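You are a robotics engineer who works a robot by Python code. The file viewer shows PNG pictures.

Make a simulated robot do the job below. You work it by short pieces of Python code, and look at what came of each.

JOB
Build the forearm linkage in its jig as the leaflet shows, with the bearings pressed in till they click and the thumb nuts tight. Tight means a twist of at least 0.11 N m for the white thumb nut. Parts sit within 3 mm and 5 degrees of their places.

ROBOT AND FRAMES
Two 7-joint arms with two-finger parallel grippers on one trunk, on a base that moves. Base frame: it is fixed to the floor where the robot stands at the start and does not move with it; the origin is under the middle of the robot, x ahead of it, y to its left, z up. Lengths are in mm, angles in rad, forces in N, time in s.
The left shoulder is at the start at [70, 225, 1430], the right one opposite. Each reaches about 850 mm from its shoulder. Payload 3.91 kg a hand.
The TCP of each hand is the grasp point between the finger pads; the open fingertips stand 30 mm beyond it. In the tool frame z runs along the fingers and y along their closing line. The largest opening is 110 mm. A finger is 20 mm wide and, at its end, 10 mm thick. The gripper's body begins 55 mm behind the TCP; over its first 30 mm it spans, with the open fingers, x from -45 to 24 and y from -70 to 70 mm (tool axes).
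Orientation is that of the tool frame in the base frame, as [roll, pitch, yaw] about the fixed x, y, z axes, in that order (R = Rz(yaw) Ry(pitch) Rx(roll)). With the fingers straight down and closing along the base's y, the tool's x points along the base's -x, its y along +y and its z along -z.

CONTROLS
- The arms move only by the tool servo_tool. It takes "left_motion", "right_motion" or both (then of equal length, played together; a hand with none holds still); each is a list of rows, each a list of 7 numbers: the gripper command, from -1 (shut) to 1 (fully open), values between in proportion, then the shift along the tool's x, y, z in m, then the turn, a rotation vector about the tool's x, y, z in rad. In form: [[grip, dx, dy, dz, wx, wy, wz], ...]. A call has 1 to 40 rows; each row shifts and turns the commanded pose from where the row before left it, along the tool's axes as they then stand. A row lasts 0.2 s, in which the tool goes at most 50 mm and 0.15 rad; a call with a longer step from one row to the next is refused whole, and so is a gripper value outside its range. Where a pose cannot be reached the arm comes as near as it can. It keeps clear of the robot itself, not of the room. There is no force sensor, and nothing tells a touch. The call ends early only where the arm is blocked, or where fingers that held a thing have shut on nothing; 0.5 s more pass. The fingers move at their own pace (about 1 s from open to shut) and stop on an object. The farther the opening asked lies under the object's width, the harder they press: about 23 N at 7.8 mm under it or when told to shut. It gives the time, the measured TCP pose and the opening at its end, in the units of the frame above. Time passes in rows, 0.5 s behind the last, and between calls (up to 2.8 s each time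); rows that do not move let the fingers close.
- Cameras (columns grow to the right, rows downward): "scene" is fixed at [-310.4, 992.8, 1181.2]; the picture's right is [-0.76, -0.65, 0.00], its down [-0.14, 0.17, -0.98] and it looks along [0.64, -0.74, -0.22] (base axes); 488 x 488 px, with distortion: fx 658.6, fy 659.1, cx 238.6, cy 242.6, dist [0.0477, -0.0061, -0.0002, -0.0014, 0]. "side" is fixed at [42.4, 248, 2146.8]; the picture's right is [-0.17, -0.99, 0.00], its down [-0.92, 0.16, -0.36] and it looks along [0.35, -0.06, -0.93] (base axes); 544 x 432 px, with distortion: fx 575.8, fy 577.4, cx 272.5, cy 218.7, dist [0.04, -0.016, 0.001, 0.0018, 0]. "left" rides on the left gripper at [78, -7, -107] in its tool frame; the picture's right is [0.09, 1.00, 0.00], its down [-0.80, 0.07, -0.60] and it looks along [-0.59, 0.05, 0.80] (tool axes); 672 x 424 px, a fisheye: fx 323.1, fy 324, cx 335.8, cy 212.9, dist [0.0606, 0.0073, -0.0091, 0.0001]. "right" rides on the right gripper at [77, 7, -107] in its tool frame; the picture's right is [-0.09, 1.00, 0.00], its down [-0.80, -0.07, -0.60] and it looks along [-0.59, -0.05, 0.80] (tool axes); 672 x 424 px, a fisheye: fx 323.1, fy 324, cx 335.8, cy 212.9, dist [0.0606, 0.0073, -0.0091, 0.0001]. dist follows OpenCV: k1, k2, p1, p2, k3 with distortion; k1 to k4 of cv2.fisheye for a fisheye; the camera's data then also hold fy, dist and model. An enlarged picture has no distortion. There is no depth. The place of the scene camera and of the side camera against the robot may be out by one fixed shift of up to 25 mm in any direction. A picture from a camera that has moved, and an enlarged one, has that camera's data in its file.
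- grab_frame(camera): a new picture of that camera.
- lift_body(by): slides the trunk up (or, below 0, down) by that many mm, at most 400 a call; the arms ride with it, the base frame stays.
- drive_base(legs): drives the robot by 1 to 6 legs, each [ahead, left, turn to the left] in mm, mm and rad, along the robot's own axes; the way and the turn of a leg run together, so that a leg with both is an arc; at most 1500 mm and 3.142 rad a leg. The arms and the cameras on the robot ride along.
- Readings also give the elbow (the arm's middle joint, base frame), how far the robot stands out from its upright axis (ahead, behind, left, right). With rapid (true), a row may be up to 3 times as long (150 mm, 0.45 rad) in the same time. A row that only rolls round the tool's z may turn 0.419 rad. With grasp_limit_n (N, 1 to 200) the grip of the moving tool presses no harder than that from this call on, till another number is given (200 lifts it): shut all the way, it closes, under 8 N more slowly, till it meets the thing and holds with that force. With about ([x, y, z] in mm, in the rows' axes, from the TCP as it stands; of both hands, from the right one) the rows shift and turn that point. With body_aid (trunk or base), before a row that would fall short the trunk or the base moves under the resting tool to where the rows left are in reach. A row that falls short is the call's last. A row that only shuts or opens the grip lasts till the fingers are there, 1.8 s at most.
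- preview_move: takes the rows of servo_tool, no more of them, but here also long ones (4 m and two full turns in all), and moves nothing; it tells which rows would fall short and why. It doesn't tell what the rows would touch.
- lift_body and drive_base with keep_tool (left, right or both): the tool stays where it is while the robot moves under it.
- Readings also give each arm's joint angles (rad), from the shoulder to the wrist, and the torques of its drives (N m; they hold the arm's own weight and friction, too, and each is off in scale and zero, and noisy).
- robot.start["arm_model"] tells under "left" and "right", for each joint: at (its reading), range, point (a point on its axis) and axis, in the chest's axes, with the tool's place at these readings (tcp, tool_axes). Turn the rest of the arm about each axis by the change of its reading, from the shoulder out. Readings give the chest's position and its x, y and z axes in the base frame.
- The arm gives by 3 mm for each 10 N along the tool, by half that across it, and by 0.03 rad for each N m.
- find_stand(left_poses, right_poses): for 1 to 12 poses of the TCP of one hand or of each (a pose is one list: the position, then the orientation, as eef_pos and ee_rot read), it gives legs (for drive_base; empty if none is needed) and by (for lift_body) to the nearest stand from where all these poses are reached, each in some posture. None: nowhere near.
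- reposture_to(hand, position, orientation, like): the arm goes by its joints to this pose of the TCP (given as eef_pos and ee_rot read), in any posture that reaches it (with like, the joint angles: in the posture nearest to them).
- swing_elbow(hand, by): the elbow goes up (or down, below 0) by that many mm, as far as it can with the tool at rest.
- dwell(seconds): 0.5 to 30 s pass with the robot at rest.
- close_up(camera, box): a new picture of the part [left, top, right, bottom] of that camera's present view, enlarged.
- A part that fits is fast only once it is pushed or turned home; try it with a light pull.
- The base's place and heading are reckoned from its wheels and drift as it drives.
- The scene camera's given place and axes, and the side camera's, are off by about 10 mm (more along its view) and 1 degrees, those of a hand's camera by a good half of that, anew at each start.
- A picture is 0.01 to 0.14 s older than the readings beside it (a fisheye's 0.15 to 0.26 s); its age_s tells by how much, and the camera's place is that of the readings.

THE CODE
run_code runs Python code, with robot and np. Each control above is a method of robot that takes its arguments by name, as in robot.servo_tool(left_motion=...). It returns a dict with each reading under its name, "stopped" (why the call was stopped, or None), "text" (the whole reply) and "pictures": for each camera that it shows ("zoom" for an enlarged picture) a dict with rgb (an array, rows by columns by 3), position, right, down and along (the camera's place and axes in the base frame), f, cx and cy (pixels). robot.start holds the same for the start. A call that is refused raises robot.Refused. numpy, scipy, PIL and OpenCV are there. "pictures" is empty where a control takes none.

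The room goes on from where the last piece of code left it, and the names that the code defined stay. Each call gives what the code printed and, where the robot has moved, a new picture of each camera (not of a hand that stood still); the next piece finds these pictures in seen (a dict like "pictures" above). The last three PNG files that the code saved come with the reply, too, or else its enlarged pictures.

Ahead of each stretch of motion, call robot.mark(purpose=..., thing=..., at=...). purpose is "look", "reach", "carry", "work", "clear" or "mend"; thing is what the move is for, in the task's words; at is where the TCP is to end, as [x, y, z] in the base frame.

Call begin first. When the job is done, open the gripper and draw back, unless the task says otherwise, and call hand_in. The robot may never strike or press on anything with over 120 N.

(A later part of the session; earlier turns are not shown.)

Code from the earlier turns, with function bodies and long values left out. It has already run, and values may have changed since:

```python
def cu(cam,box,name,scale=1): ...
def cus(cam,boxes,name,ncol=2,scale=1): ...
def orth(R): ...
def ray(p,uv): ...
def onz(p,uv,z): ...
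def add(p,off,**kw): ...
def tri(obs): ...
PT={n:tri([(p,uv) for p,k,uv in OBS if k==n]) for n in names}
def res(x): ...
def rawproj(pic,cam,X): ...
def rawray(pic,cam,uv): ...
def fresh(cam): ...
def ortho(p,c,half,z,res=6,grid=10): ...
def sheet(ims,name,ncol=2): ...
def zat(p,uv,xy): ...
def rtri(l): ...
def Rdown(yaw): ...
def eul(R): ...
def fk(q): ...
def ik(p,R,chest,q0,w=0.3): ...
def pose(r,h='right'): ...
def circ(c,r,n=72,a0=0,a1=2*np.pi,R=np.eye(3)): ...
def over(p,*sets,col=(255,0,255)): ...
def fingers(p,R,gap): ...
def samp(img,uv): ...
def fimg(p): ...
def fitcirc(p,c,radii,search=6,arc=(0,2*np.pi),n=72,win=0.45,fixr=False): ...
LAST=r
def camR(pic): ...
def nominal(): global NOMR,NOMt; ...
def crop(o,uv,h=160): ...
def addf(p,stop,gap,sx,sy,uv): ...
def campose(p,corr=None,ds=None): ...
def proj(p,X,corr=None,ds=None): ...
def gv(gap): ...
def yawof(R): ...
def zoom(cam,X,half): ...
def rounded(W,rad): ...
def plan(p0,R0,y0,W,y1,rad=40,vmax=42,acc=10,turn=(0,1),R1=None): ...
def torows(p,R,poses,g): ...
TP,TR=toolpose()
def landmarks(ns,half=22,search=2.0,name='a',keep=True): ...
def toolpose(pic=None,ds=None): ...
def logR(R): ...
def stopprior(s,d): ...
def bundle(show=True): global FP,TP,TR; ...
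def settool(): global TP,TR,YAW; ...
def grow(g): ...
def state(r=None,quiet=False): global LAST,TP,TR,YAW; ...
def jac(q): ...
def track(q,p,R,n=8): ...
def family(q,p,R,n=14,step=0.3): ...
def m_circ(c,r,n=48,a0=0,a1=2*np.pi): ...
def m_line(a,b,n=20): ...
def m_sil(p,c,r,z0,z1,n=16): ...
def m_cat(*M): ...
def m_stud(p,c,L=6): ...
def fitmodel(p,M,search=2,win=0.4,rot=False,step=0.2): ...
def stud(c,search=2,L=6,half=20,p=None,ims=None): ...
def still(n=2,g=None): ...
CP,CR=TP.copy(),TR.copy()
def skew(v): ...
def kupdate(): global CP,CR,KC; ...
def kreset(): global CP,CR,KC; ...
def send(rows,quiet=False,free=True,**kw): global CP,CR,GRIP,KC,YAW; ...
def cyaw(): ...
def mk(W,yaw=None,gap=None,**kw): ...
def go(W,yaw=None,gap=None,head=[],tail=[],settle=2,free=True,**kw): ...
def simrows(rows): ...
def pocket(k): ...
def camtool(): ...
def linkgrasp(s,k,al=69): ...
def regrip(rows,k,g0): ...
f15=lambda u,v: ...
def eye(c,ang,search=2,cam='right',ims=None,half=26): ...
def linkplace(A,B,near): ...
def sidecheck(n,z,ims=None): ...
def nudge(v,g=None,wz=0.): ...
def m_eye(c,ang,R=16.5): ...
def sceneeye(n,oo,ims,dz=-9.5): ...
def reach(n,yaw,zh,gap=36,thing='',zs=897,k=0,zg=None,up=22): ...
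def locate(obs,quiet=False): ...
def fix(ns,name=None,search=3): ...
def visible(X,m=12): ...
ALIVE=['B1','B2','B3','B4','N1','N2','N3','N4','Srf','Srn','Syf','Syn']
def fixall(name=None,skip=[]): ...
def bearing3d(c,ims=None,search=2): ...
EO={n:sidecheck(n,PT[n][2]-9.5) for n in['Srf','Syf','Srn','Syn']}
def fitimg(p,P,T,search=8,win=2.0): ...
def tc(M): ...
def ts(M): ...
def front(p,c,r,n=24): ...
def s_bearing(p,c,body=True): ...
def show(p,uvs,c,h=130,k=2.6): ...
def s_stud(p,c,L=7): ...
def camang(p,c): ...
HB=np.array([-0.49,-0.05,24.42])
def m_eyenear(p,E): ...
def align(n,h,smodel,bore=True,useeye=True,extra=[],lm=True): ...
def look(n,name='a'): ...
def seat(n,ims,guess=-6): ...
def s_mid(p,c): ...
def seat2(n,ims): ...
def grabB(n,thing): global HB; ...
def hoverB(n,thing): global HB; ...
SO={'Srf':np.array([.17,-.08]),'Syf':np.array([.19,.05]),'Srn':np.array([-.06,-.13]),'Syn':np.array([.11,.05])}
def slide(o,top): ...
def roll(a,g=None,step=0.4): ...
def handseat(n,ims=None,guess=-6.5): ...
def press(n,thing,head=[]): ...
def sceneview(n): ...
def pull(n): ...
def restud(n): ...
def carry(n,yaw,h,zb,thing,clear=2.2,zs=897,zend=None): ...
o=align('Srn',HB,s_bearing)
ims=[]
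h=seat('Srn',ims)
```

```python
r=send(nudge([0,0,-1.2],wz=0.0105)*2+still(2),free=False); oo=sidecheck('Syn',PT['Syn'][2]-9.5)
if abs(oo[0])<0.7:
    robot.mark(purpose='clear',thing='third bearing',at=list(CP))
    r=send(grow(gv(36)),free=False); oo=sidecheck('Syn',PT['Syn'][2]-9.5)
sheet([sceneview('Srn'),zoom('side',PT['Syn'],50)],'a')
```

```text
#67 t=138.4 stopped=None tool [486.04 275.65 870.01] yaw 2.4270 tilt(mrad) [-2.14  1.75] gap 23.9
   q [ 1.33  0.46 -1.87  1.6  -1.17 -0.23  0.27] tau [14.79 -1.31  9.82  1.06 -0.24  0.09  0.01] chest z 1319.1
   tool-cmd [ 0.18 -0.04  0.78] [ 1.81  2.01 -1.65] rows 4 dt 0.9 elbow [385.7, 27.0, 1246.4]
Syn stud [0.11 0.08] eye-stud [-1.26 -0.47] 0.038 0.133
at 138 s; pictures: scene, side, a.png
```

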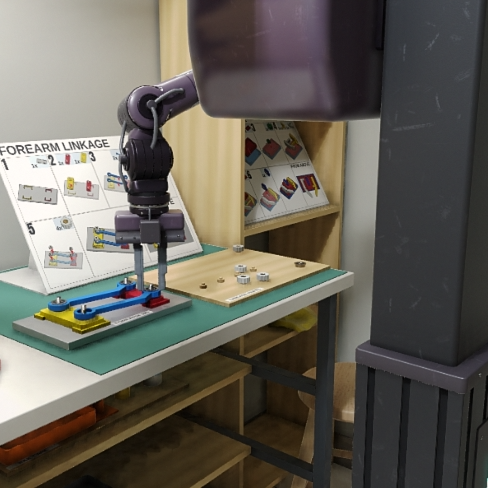

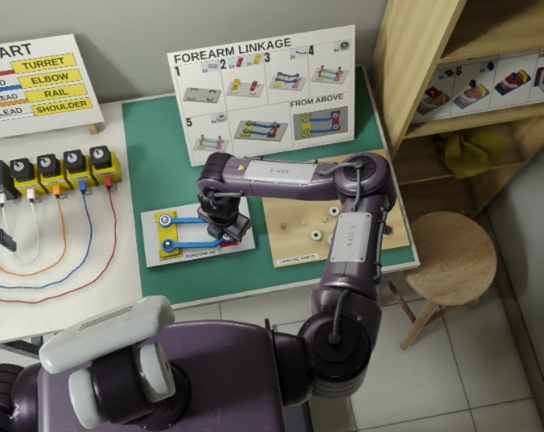

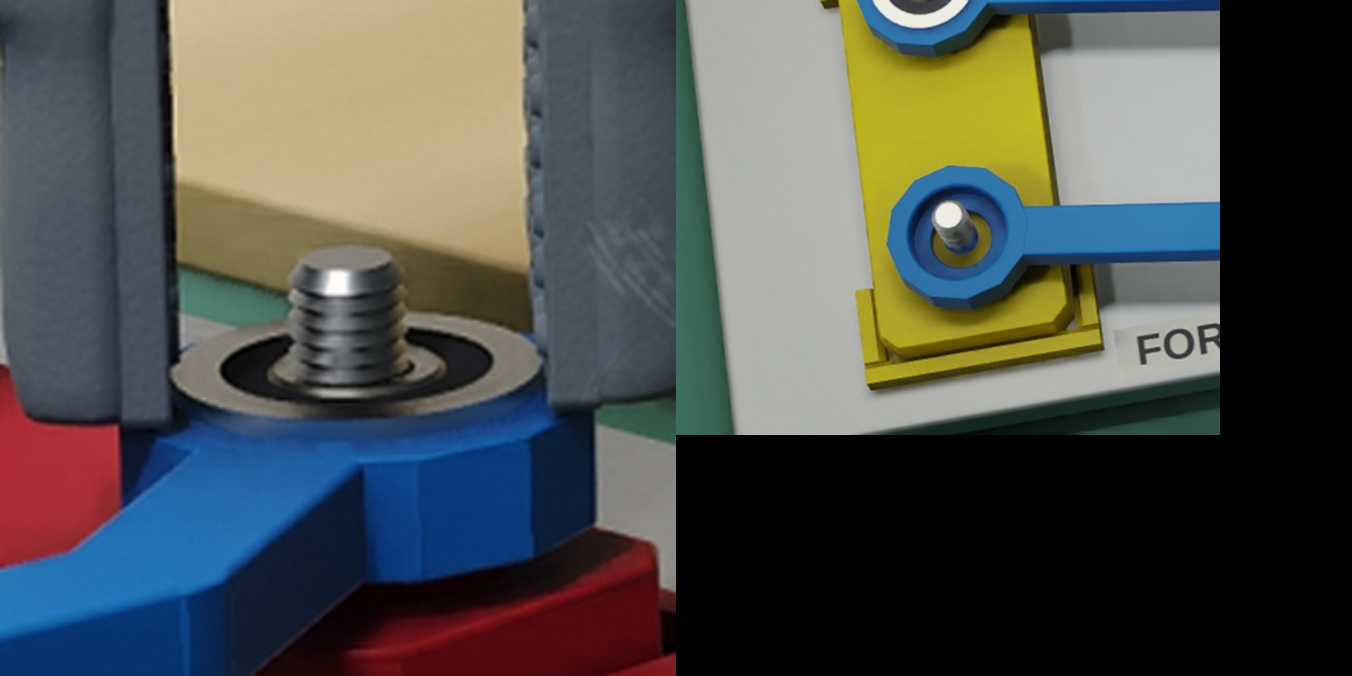

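```python
r=send(nudge([0,0.2,0.4],wz=0.0105)+still(2),free=False); oo=sidecheck('Syn',PT['Syn'][2]-9.5)
assert abs(oo[0])<0.9
robot.mark(purpose='clear',thing='third bearing',at=list(CP))
r=send(grow(gv(36)),free=False); oo=sidecheck('Syn',PT['Syn'][2]-9.5)
grabB('B4','fourth bearing')
for n in SO: restud(n)
for n in ['Syn']: EO[n]=sidecheck(n,PT[n][2]-9.5)
ims=[];h=seat('Srn',ims,-8); sheet(ims,'b')
# the shelf beside the far nut, for later
SH=[zoom('side',[640,-160,900],110),zoom('scene',[640,-160,900],130)]
o=hoverB('Syn','fourth bearing')
```

```text
#68 t=139.1 stopped=None tool [486.25 276.43 870.93] yaw 2.4176 tilt(mrad) [-1.44  1.29] gap 23.9
   q [ 1.33  0.46 -1.86  1.59 -1.17 -0.23  0.28] tau [14.79 -0.7  10.33  1.04 -0.12  0.04  0.  ] chest z 1319.0
   tool-cmd [0.38 0.54 1.3 ] [ 1.35  1.31 -0.56] rows 3 dt 0.7 elbow [390.4, 27.6, 1246.3]
Syn stud [0.1  0.08] eye-stud [0.3  0.16] 0.032 0.16
#69 t=140.3 stopped=None tool [485.89 276.2  870.56] yaw 2.4176 tilt(mrad) [-3.44  0.66] gap 35.9
   q [ 1.33  0.46 -1.86  1.59 -1.17 -0.23  0.28] tau [15.35 -0.97  9.97  1.03 -0.28  0.09  0.04] chest z 1319.0
   tool-cmd [0.02 0.3  0.93] [ 0.73  3.31 -0.56] rows 1 dt 1.2 elbow [390.4, 27.6, 1246.3]
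Syn stud [0.11 0.08] eye-stud [ 0.14 -0.08] 0.028 0.15
sim end [ 1.38  1.3  -2.03  1.53 -0.94 -0.02 -0.65] margin [1.51 0.86 0.54 0.7  0.26 1.78 2.35]
#70 t=144.0 stopped=None tool [ 443.07 -104.15  858.87] yaw 2.4435 tilt(mrad) [-5.18  2.59] gap 35.9
   q [ 1.36  1.31 -2.    1.53 -0.95 -0.03 -0.65] tau [10.25  1.21  9.41 -0.09 -0.21 -0.09  0.03] chest z 1319.6
   tool-cmd [-1.11 -1.68  0.87] [ 2.57  5.19 -6.5 ] rows 16 dt 3.7 elbow [214.7, -139.0, 1293.9]
B4 [-0.17 -0.81  0.  ] [5.59 9.18] 0.005
N2 [ 0.25 -0.82  0.  ] [5.69] 0.014
res [-1.26 -0.61  0.67  1.04]
tool [ 443.03 -103.33  858.69] yaw 2.4443 tilt [-5.04  2.97] tool-cmd [-0.55 -0.21  0.28] [ 3.11  4.38 -4.99]
#71 t=145.7 stopped=None tool [ 443.18 -101.59  841.88] yaw 2.4460 tilt(mrad) [-0.83 -5.19] gap 24.2
   q [ 1.32  1.28 -2.    1.5  -0.9  -0.03 -0.64] tau [ 9.85  2.33  9.05 -0.75 -0.24  0.19  0.06] chest z 1319.6
   tool-cmd [-1.32  0.76 -0.15] [-5.19  0.82 -4.  ] rows 5 dt 1.7 elbow [219.9, -140.6, 1288.2]
in hand [ 1.49 -0.06 25.77] [ 1.77 -0.04 25.29] 0.021979332446663058
Srf moved [-0.69  0.04] [3.05] 0.041
Syf moved [0.   0.02] [3.04] 0.028
Srn moved [-0.72 -0.01] [3.05] 0.03
Syn moved [-0.03  0.03] [3.06] 0.034
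Syn stud [0.12 0.05] eye-stud [ 0.15 -0.12] 0.026 0.151
Srn bearing top - stud top [-0.26 -0.29 -7.68] 0.13
sim end [ 1.3   0.03 -1.81  1.31 -1.26 -0.19  0.4 ] margin [1.53 0.44 0.56 0.67 0.18 1.77 2.35]
#72 t=150.8 stopped=None tool [483.13 417.11 884.14] yaw 2.4542 tilt(mrad) [-0.39  2.83] gap 24.2
   q [ 1.31  0.04 -1.82  1.31 -1.25 -0.18  0.39] tau [16.14 -1.87 10.14  0.9  -0.14  0.06 -0.05] chest z 1320.5
   tool-cmd [2.79 1.06 0.55] [2.83 0.39 4.21] rows 22 dt 5.1 elbow [408.9, 150.1, 1238.4]
in hand [ 1.56 -0.06 25.67] [ 1.5  -0.06 25.77] 0.025148353049458727
scene stud [0.09 2.99] 1.0 part [1.67 0.09] 0.63
eye [ 0.61 -0.99  0.  ] 0.046
res [-1.28 -0.06 -1.02  0.73]
tool [482.61 417.46 884.33] yaw 2.4542 tilt [-0.53  2.97] tool-cmd [1.15 1.08 0.47] [2.59 0.42 5.17]
offset [1.5  1.47 9.78]
at 151 s; pictures: scene, right, side, b.png, a.png
```

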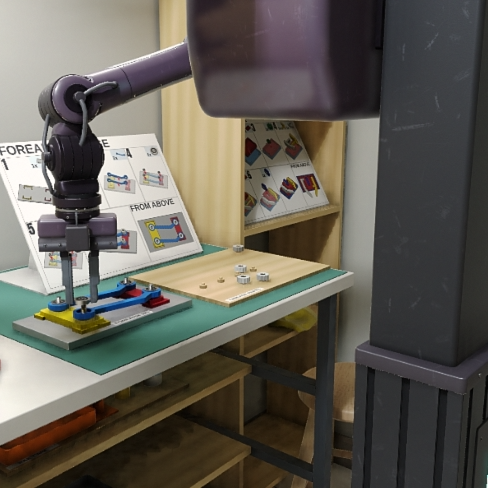

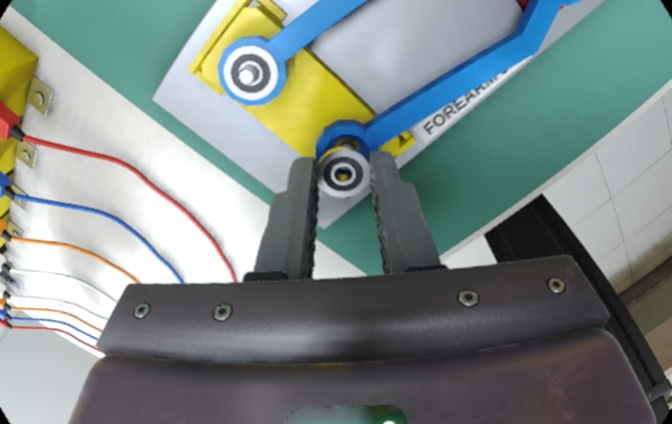

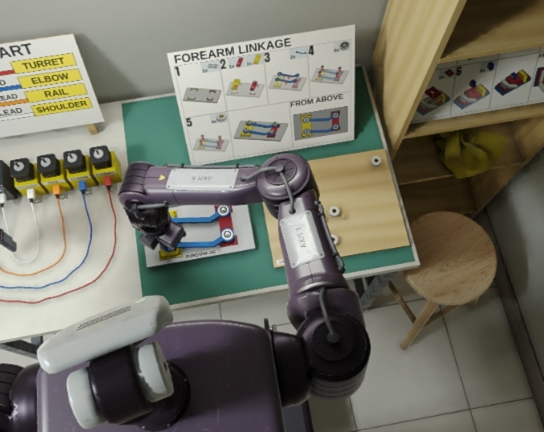

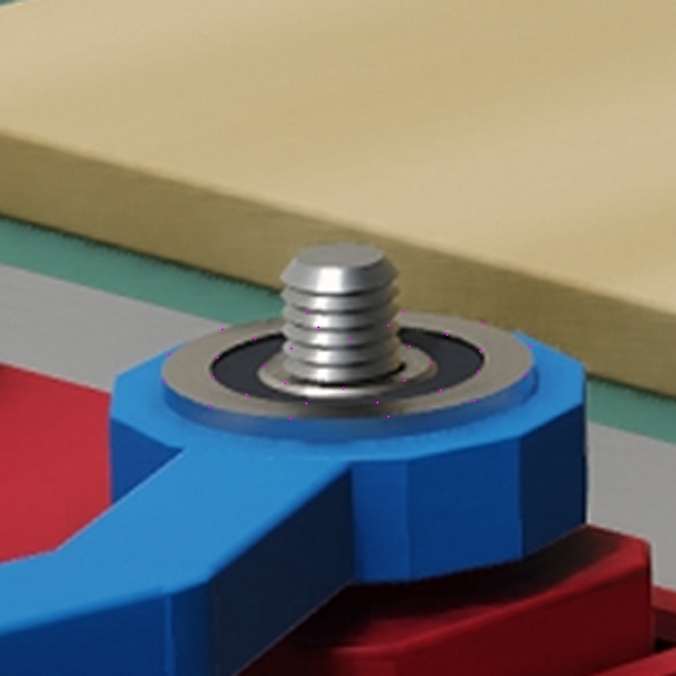

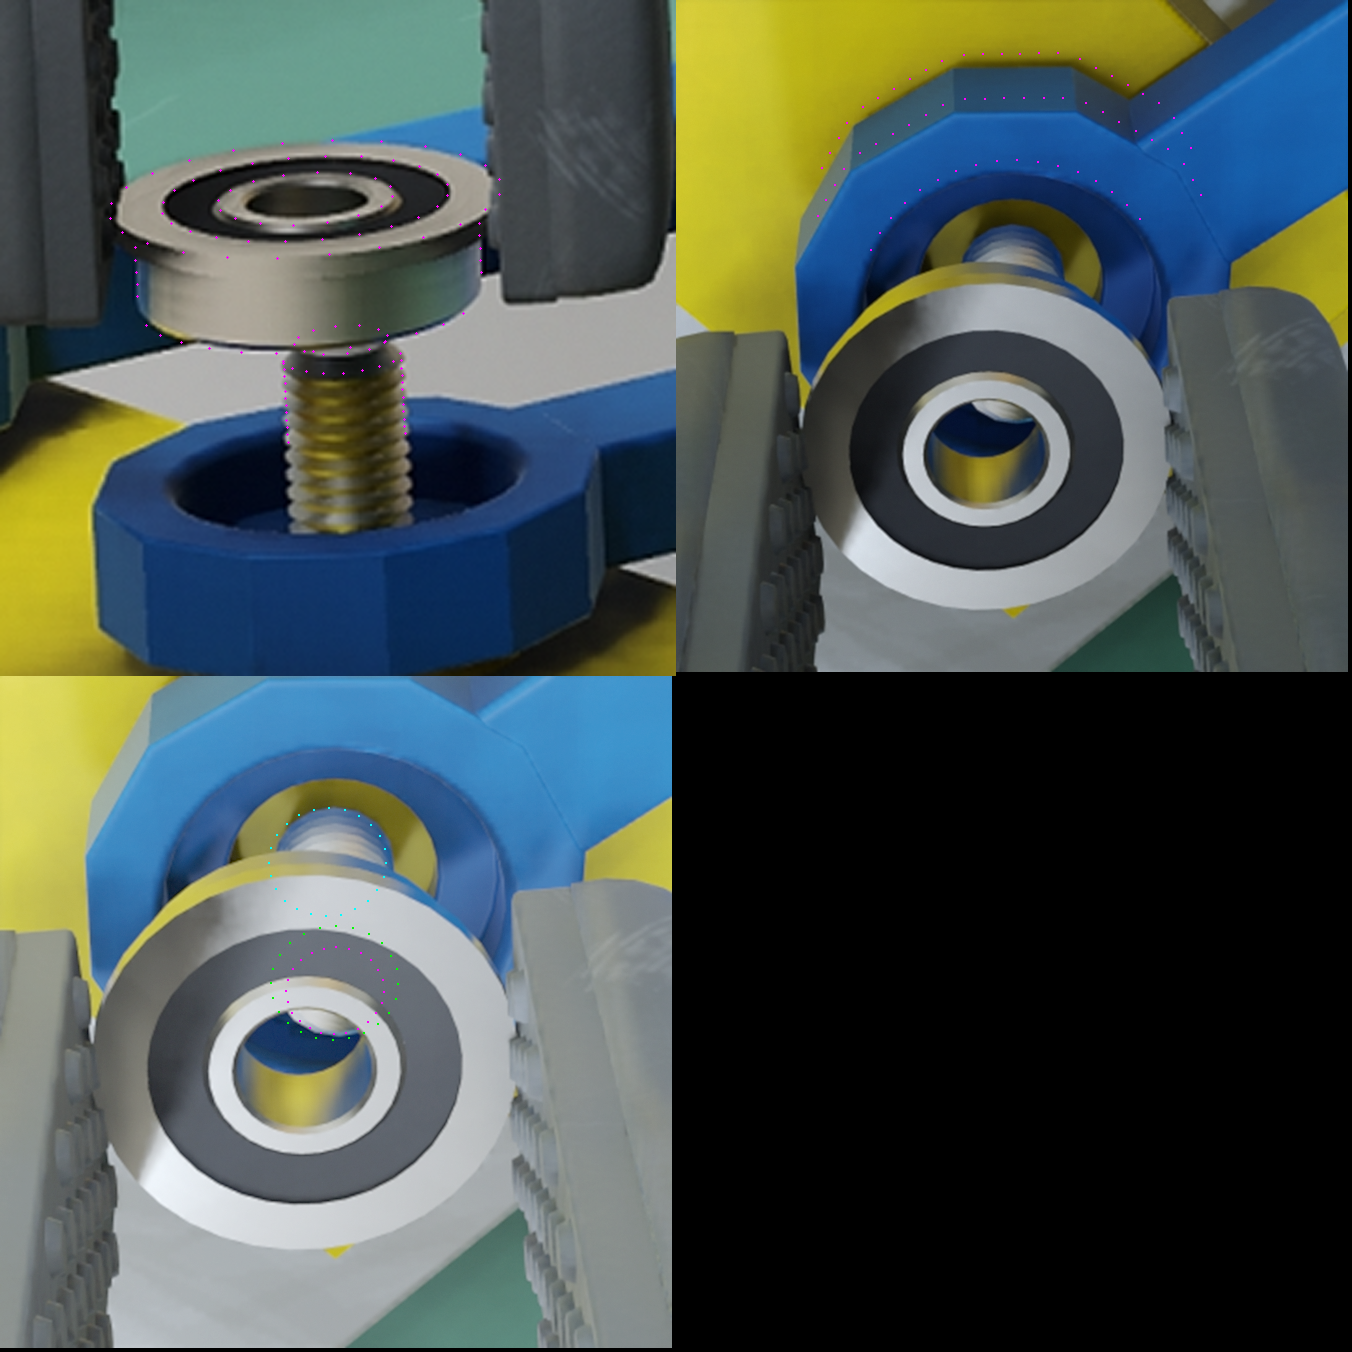

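```python
r=send(nudge(np.r_[-o[:2]*0.45,-1.0])+nudge(np.r_[-o[:2]*0.3,-1.1])+still(3),free=False)
o=align('Syn',HB,s_bearing)
assert np.linalg.norm(o[:2])<0.9
r=send(slide(o,-4.8)+still(2),free=False)
look('Syn','b')
```

```text
#73 t=151.9 stopped=None tool [480.78 415.93 882.45] yaw 2.4542 tilt(mrad) [-1.37  4.15] gap 24.2
   q [ 1.31  0.04 -1.82  1.32 -1.25 -0.19  0.39] tau [15.94 -2.44  9.56  1.07 -0.19  0.04  0.01] chest z 1320.5
   tool-cmd [0.44 0.65 0.7 ] [3.77 1.25 5.18] rows 5 dt 1.1 elbow [410.9, 148.1, 1240.3]
scene stud [-0.43  1.84] 0.86 part [3.27 0.67] 0.69
eye [-0.46  0.74  0.  ] 0.042
res [ 0.32  0.01  0.82 -0.9 ]
tool [480.79 415.19 882.14] yaw 2.4541 tilt [-1.25  3.96] tool-cmd [ 0.45 -0.1   0.39] [3.57 1.13 5.07]
offset [-0.35 -0.78  7.59]
#74 t=153.8 stopped=None tool [480.78 415.87 870.02] yaw 2.4537 tilt(mrad) [0.2 4.6] gap 24.2
   q [ 1.29  0.04 -1.83  1.29 -1.22 -0.2   0.38] tau [14.34 -1.83  9.24  1.62 -0.36  0.22  0.05] chest z 1320.5
   tool-cmd [ 0.15 -0.07  0.66] [ 4.21 -0.32  4.66] rows 9 dt 1.9 elbow [405.8, 150.8, 1234.2]
in hand [ 1.57 -0.08 25.63] [ 1.52 -0.08 25.72] 0.0250109797476874
scene [2.51 0.08] 0.6143868950013501 top-stud [-0.39 -0.54 -4.64]
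at 154 s; pictures: scene, right, side, a.png, b.png
```

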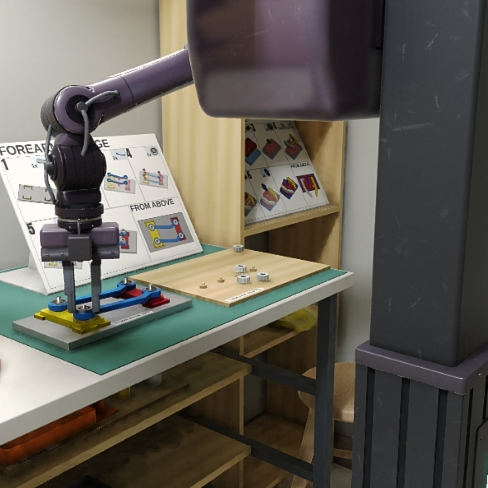

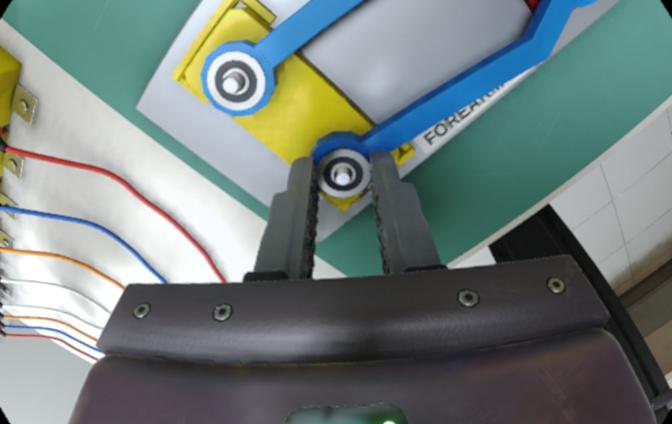

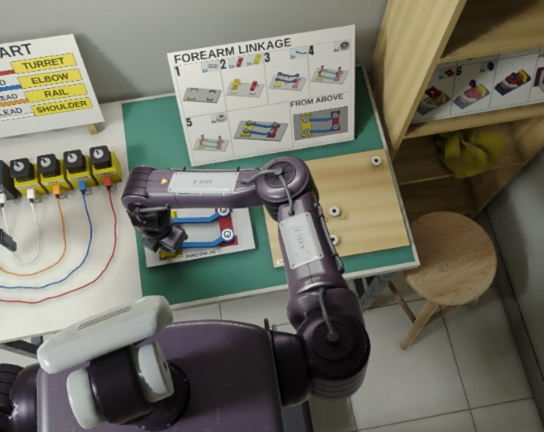

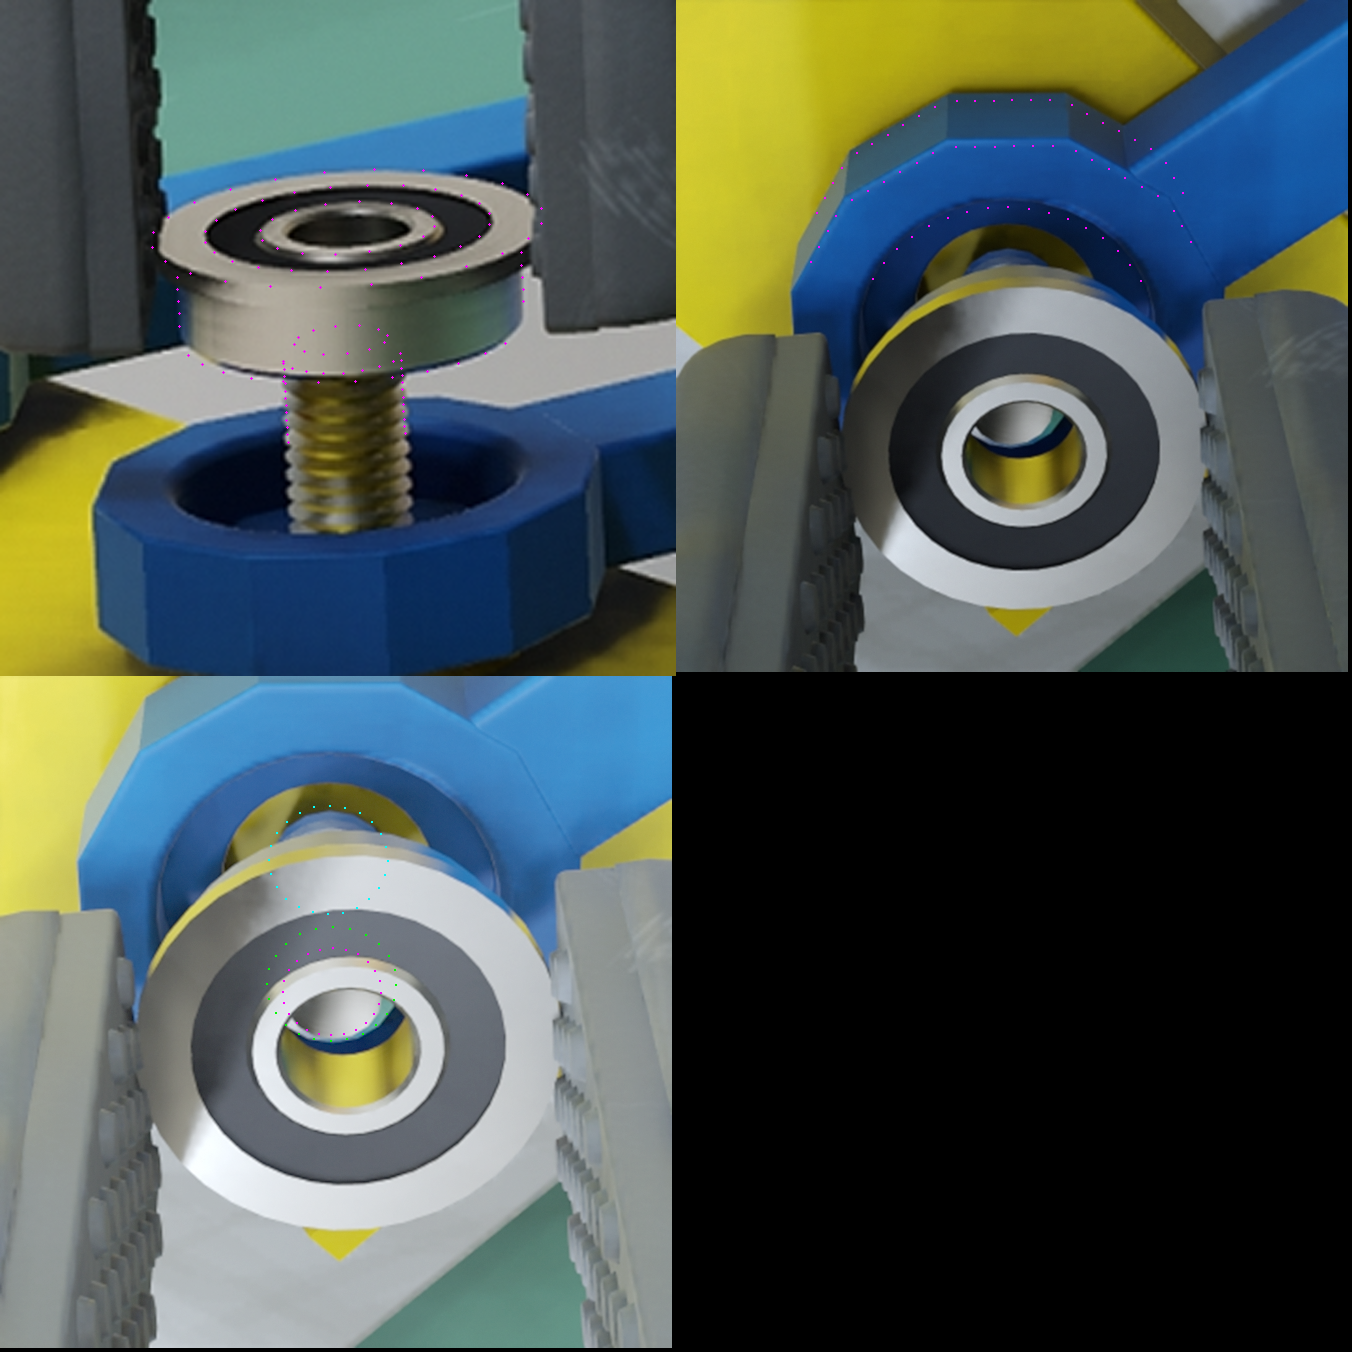

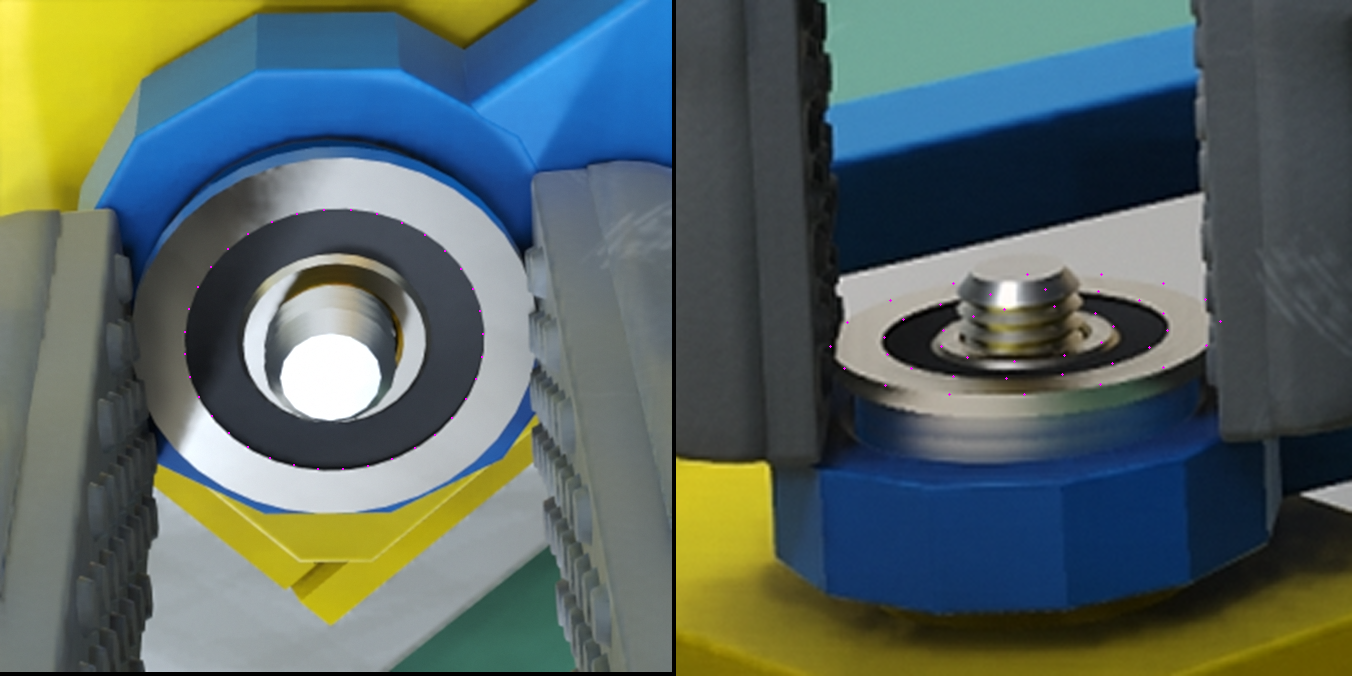

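```python
r=send(grow(gv(30)),free=False)
ims=[]; h=seat('Syn',ims)
assert h<-5.5
press('Syn','fourth bearing'); pull('Syn')
zs={n:zoom('side',PT[n],50) for n in ['N1','N2','N3','N4']}
sheet([ortho(zs[n],PT[n],20,PT[n][2],12,0) for n in zs],'b')
sheet(SH+[zoom('scene',PT['N3'],42)],'c')
```

```text
#75 t=154.6 stopped=None tool [481.26 415.91 869.67] yaw 2.4464 tilt(mrad) [-0.1   4.28] gap 29.6
   q [ 1.29  0.04 -1.83  1.29 -1.23 -0.2   0.39] tau [14.01 -2.13  8.52  1.21 -0.47  0.27  0.05] chest z 1320.5
   tool-cmd [ 0.63 -0.04  0.31] [ 3.89 -0.   -2.61] rows 1 dt 0.8 elbow [405.8, 150.8, 1234.2]
Syn bearing top - stud top [-0.45 -0.61 -6.27] 0.25
#76 t=157.6 stopped=None tool [483.13 415.8  871.56] yaw 2.4471 tilt(mrad) [2.38 2.7 ] gap 12.8
   q [ 1.29  0.03 -1.83  1.26 -1.23 -0.19  0.37] tau [ 4.79 -0.61  1.37 -1.47  0.6  -0.09 -0.08] chest z 1321.6
   tool-cmd [ 1.2   0.66 14.73] [ 2.32 -2.49 -1.94] rows 11 dt 3.0 elbow [405.8, 156.4, 1231.2]
#77 t=160.3 stopped=None tool [482.   416.45 870.1 ] yaw 2.4490 tilt(mrad) [-3.62 -1.9 ] gap 24.5
   q [ 1.29  0.03 -1.83  1.28 -1.23 -0.2   0.38] tau [14.92 -2.68  9.24  0.67 -0.08  0.07 -0.06] chest z 1320.3
   tool-cmd [0.08 1.31 1.47] [-2.29  3.51 -0.05] rows 7 dt 2.7 elbow [407.3, 157.5, 1233.3]
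Syn bearing-stud [ 0.1   0.11 -7.38] 0.027 0.013 [ 9.18 12.5 ] stud in tool [ 0.65  0.16 21.27]
#78 t=161.2 stopped=None tool [482.79 417.05 872.15] yaw 2.4485 tilt(mrad) [-5.01 -1.37] gap 24.4
   q [ 1.29  0.03 -1.83  1.28 -1.24 -0.2   0.38] tau [15.68 -2.57  9.76  0.69 -0.1   0.04 -0.06] chest z 1320.3
   tool-cmd [0.87 1.9  0.53] [-1.76  4.9  -0.6 ] rows 4 dt 0.9 elbow [407.5, 154.7, 1230.1]
Syn bearing-stud [ 0.17  0.19 -5.17] 0.024 0.025 [ 9.2  12.53] stud in tool [ 0.97  0.23 23.32]
at 161 s; pictures: scene, side, a.png, b.png, c.png
```

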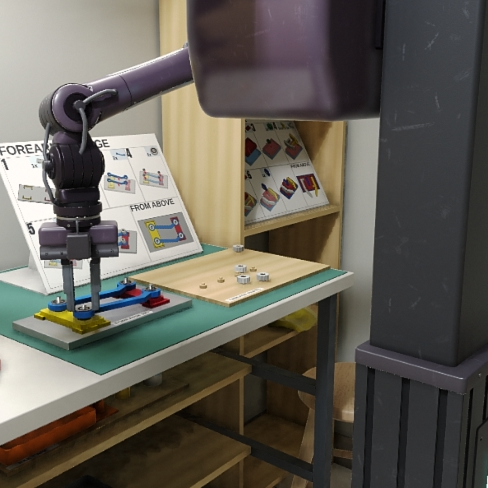

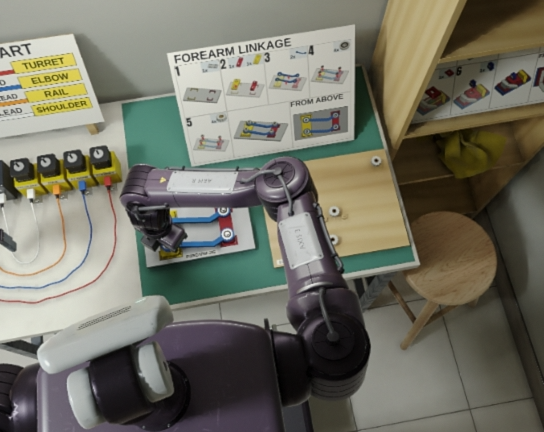

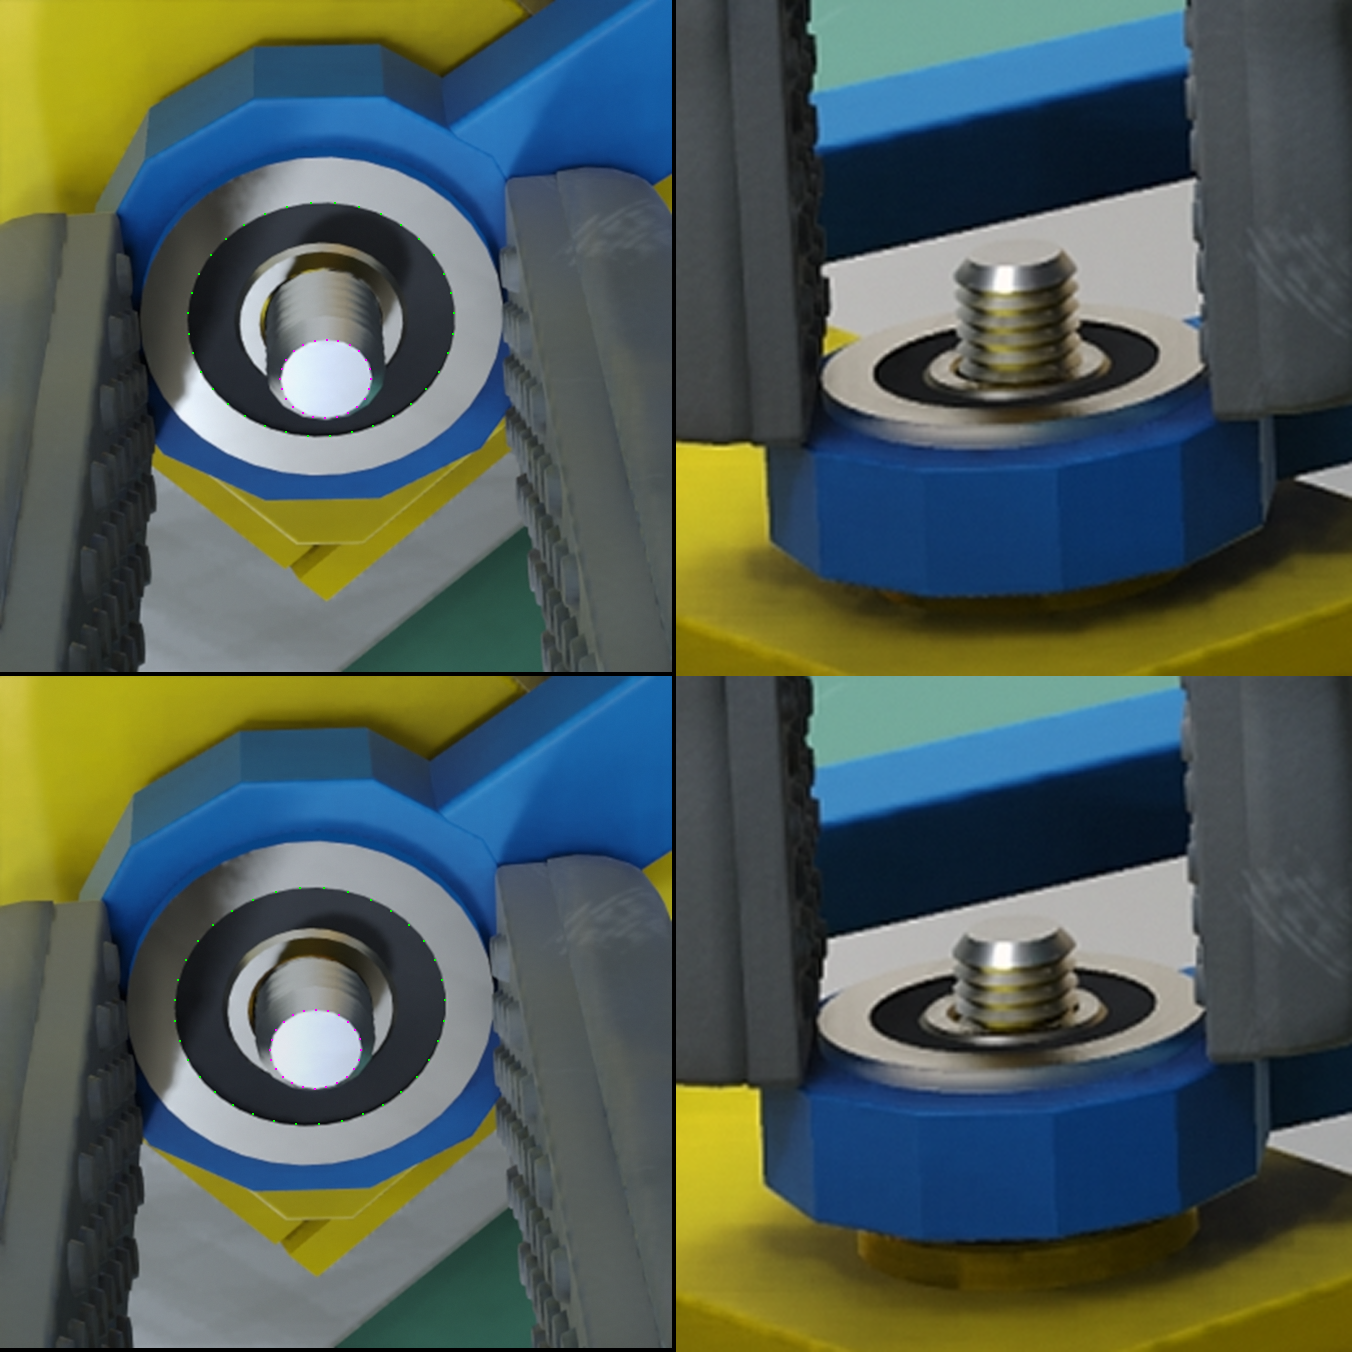

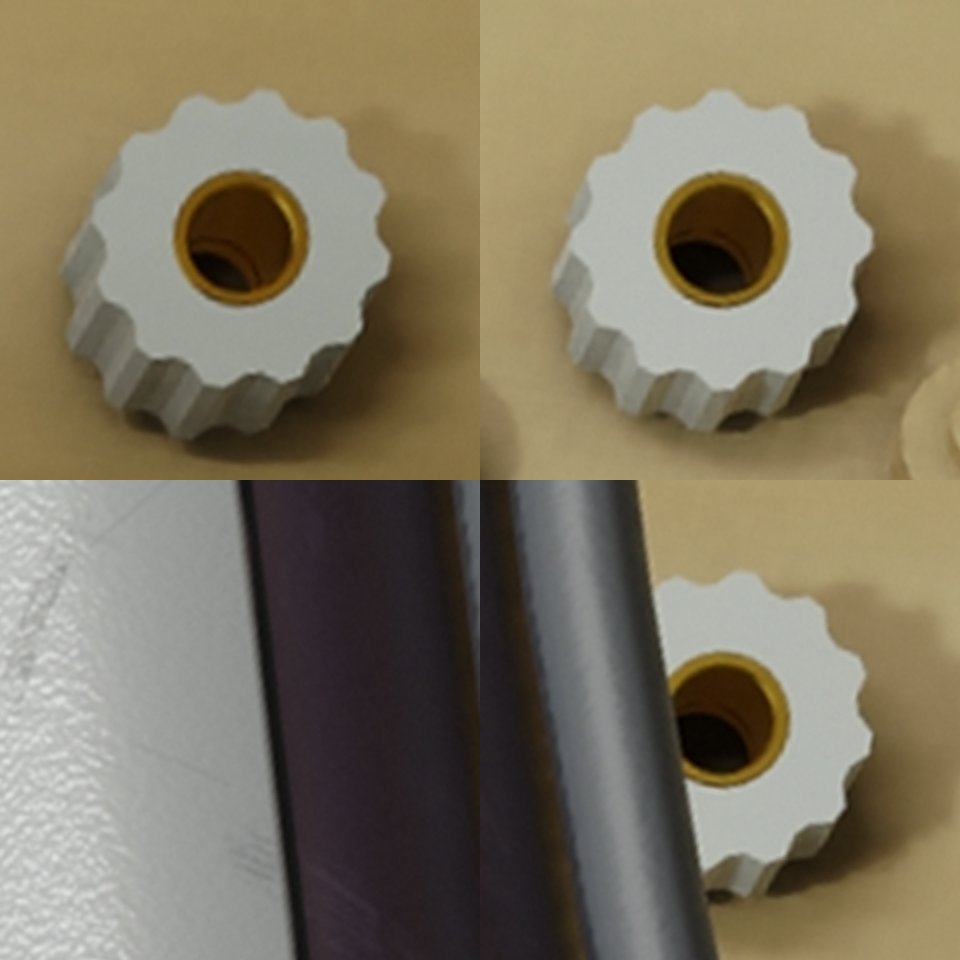

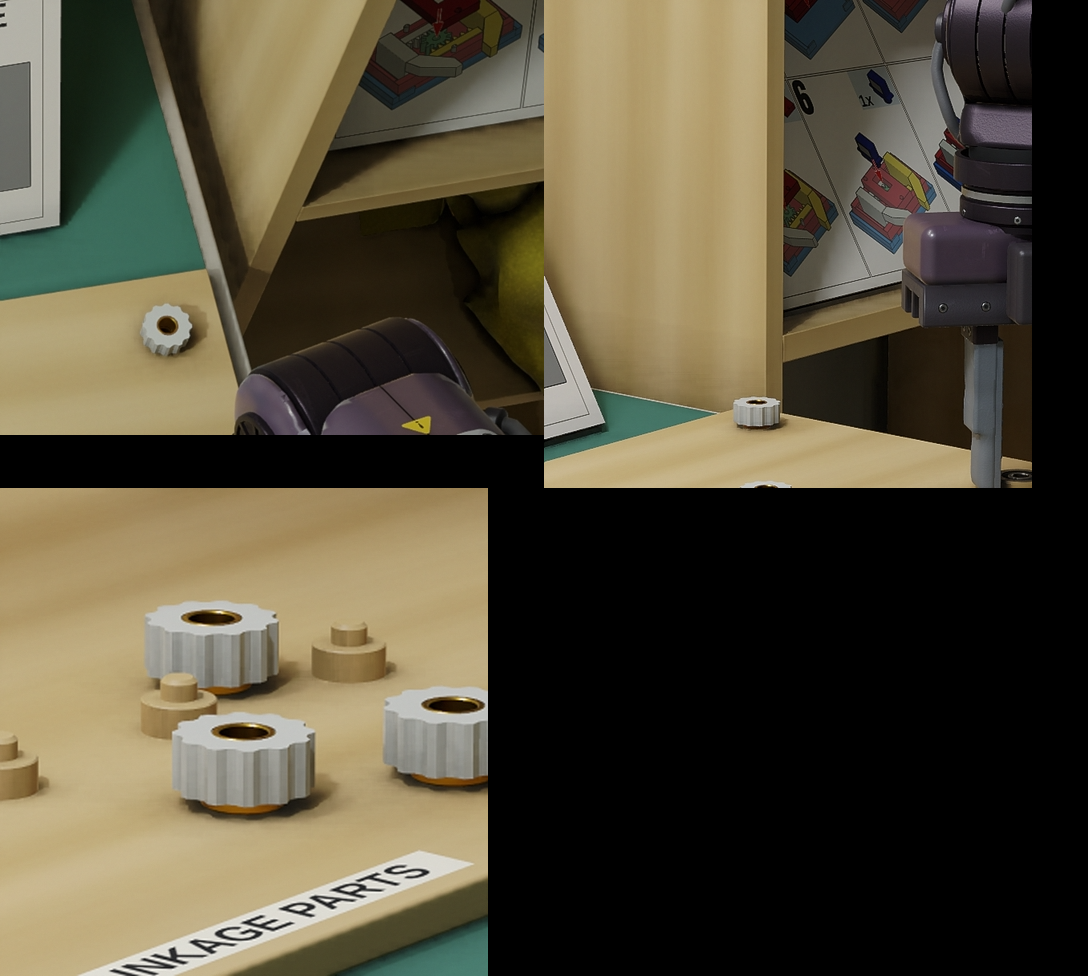

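```python
print('shelf corner',tri([(SH[0],(302,207)),(SH[1],(783-544,337))]))
robot.mark(purpose='clear',thing='fourth bearing',at=list(CP-[0,0,2]))
r=send(nudge([0,0,-1.0])*2+grow(gv(34)),free=False,quiet=True)
def m_nut(c,ph,R=12.45):
    c=np.array(c,float); M=[m_circ(c,5.62,48)]
    for k in range(12):
        a=ph+k*np.pi/6; M+=[m_circ(c,R,3,a-.05,a+.1),m_circ(c,R-1.15,1,a+np.pi/12,a+1)]
    return m_cat(*M)
def nut3d(c,ims=None,search=2):
    """top centre of a nut from the hand camera, and the angle of its lobes"""
    p=zoom('right',c,20); c,rr,e=fitcirc(p,c,[5.62],search=search,win=0.25)
    a=np.linspace(0,2*np.pi,360,endpoint=False); v=samp(fimg(p),proj(p,circ(c,11.9,360))); w=samp(fimg(p),proj(p,circ(c,10.3,360))); g=np.exp(-(np.linalg.norm(v-w,axis=1)/6)**2)
    ph=np.angle((g*np.exp(12j*a)).sum())/12
    if ims is not None: ims.append(over(p,m_nut(c,ph)[0]))
    print('nut',c,rr,round(e,3),'lobe %.1f'%np.degrees(ph)); return c,ph,e
def grabN(n,yaw,thing,zh=866):
    global HN
    r=reach(n,yaw,zh,gap=34,thing=thing,zg=PT[n][2]+22); _=fixall()
    ims=[]; c,ph,e=nut3d(PT[n],ims); y=ph+np.pi/12; y+=np.pi/6*np.round((yaw-y)/(np.pi/6)); print('yaw',y)
    if abs(y-yaw)>0.1: y=yaw
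    off=(TP-CP)*0.5
    rows=mk([PT[n]+[0,0,21.7]-off],y,vmax=10,acc=5); r=send(rows+grow(-1),free=False)
    ALIVE.remove(n); _=fixall(); c,ph,e=nut3d(PT[n],ims); HN=(c-TP)@TR; print('in hand',HN)
    z1=zoom('scene',PT[n],42); sheet(ims+[over(z1,fingers(TP,TR,LAST['right_finger_gap']),PT[n])],'c')
    assert 22<LAST['right_finger_gap']<25.5
grabN('N3',4.136,'first thumb nut')
for n in SO: restud(n)
ims=[]
for n in SO: h=seat(n,ims,-8); EO[n]=sidecheck(n,PT[n][2]-9.5)
sheet(ims,'b')
```

```text
shelf corner [ 672.5  -195.95  838.59]
sim end [ 1.59  0.97 -2.27  1.79 -0.9  -0.13 -1.8 ] margin [1.33 0.43 0.29 0.65 0.19 1.81 1.21]
#80 t=166.8 stopped=None tool [457.28  67.4  865.78] yaw 4.1350 tilt(mrad) [-1.44  1.67] gap 34.4
   q [ 1.51  1.01 -2.16  1.78 -0.94 -0.16 -1.83] tau [12.17 -0.27  9.02  0.82 -0.12  0.08  0.06] chest z 1321.8
   tool-cmd [ 1.21 -0.37 -0.22] [ 1.67  1.44 -1.  ] rows 21 dt 4.5 elbow [296.8, -99.8, 1298.4]
N1 [-0.29 -0.23  0.  ] [5.63] 0.025
N2 [ 0.11 -0.6   0.  ] [5.66] 0.024
N3 [ 0.22 -0.8   0.  ] [5.67] 0.022
N4 [ 0.2  -0.66  0.  ] [5.67] 0.022
res [ 0.33  0.03 -0.21  0.29 -0.59 -0.35  0.11 -0.11]
tool [457.16  68.26 866.05] yaw 4.1353 tilt [-1.04  1.44] tool-cmd [0.59 0.63 0.15] [ 1.26  0.9  -0.92]
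nut [456.11  67.69 822.68] [5.69] 0.014 lobe 13.7
yaw 4.166168787344794
#81 t=168.5 stopped=None tool [456.27  67.79 845.17] yaw 4.1641 tilt(mrad) [-4.52  1.29] gap 23.5
   q [ 1.46  0.98 -2.17  1.73 -0.89 -0.16 -1.87] tau [12.47 -0.32  8.47  0.82 -0.18  0.08  0.02] chest z 1321.8
   tool-cmd [0.49 0.34 0.86] [ 1.29  4.52 -2.02] rows 5 dt 1.7 elbow [300.9, -94.4, 1286.9]
N2 [-0.64  0.52  0.  ] [5.67] 0.024
N4 [-0.51  0.49  0.  ] [5.67] 0.021
res [ 0.12  0.03  0.2  -0.03]
tool [456.88  67.51 845.41] yaw 4.1642 tilt [-4.43  1.22] tool-cmd [1.09 0.06 1.1 ] [ 1.22  4.44 -1.92]
nut [456.53  67.27 822.68] [5.71] 0.015 lobe 14.4
in hand [-0.36 -0.07 22.72]
Srf moved [ 0.05 -0.02] [3.05] 0.036
Syf moved [ 0.17 -0.2 ] [3.05] 0.039
Srn moved [ 0.05 -0.05] [3.02] 0.043
Syn moved [0.2 0. ] [3.06] 0.044
Srf bearing top - stud top [-0.13 -0.16 -7.74] 0.13
Srf stud [ 0.18 -0.09] eye-stud [-0.46  0.21] 0.038 0.132
Syf bearing top - stud top [ 0.06  0.09 -7.68] 0.15
Syf stud [0.19 0.05] eye-stud [-0.46  0.22] 0.039 0.18
Srn bearing top - stud top [ 0.05  0.06 -7.45] 0.13
Srn stud [-0.05 -0.13] eye-stud [ 0.47 -0.22] 0.045 0.118
Syn bearing top - stud top [-0.23 -0.32 -7.65] 0.15
Syn stud [0.11 0.06] eye-stud [-0.35 -0.37] 0.047 0.137
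at 169 s; pictures: scene, right, side, c.png, b.png
```

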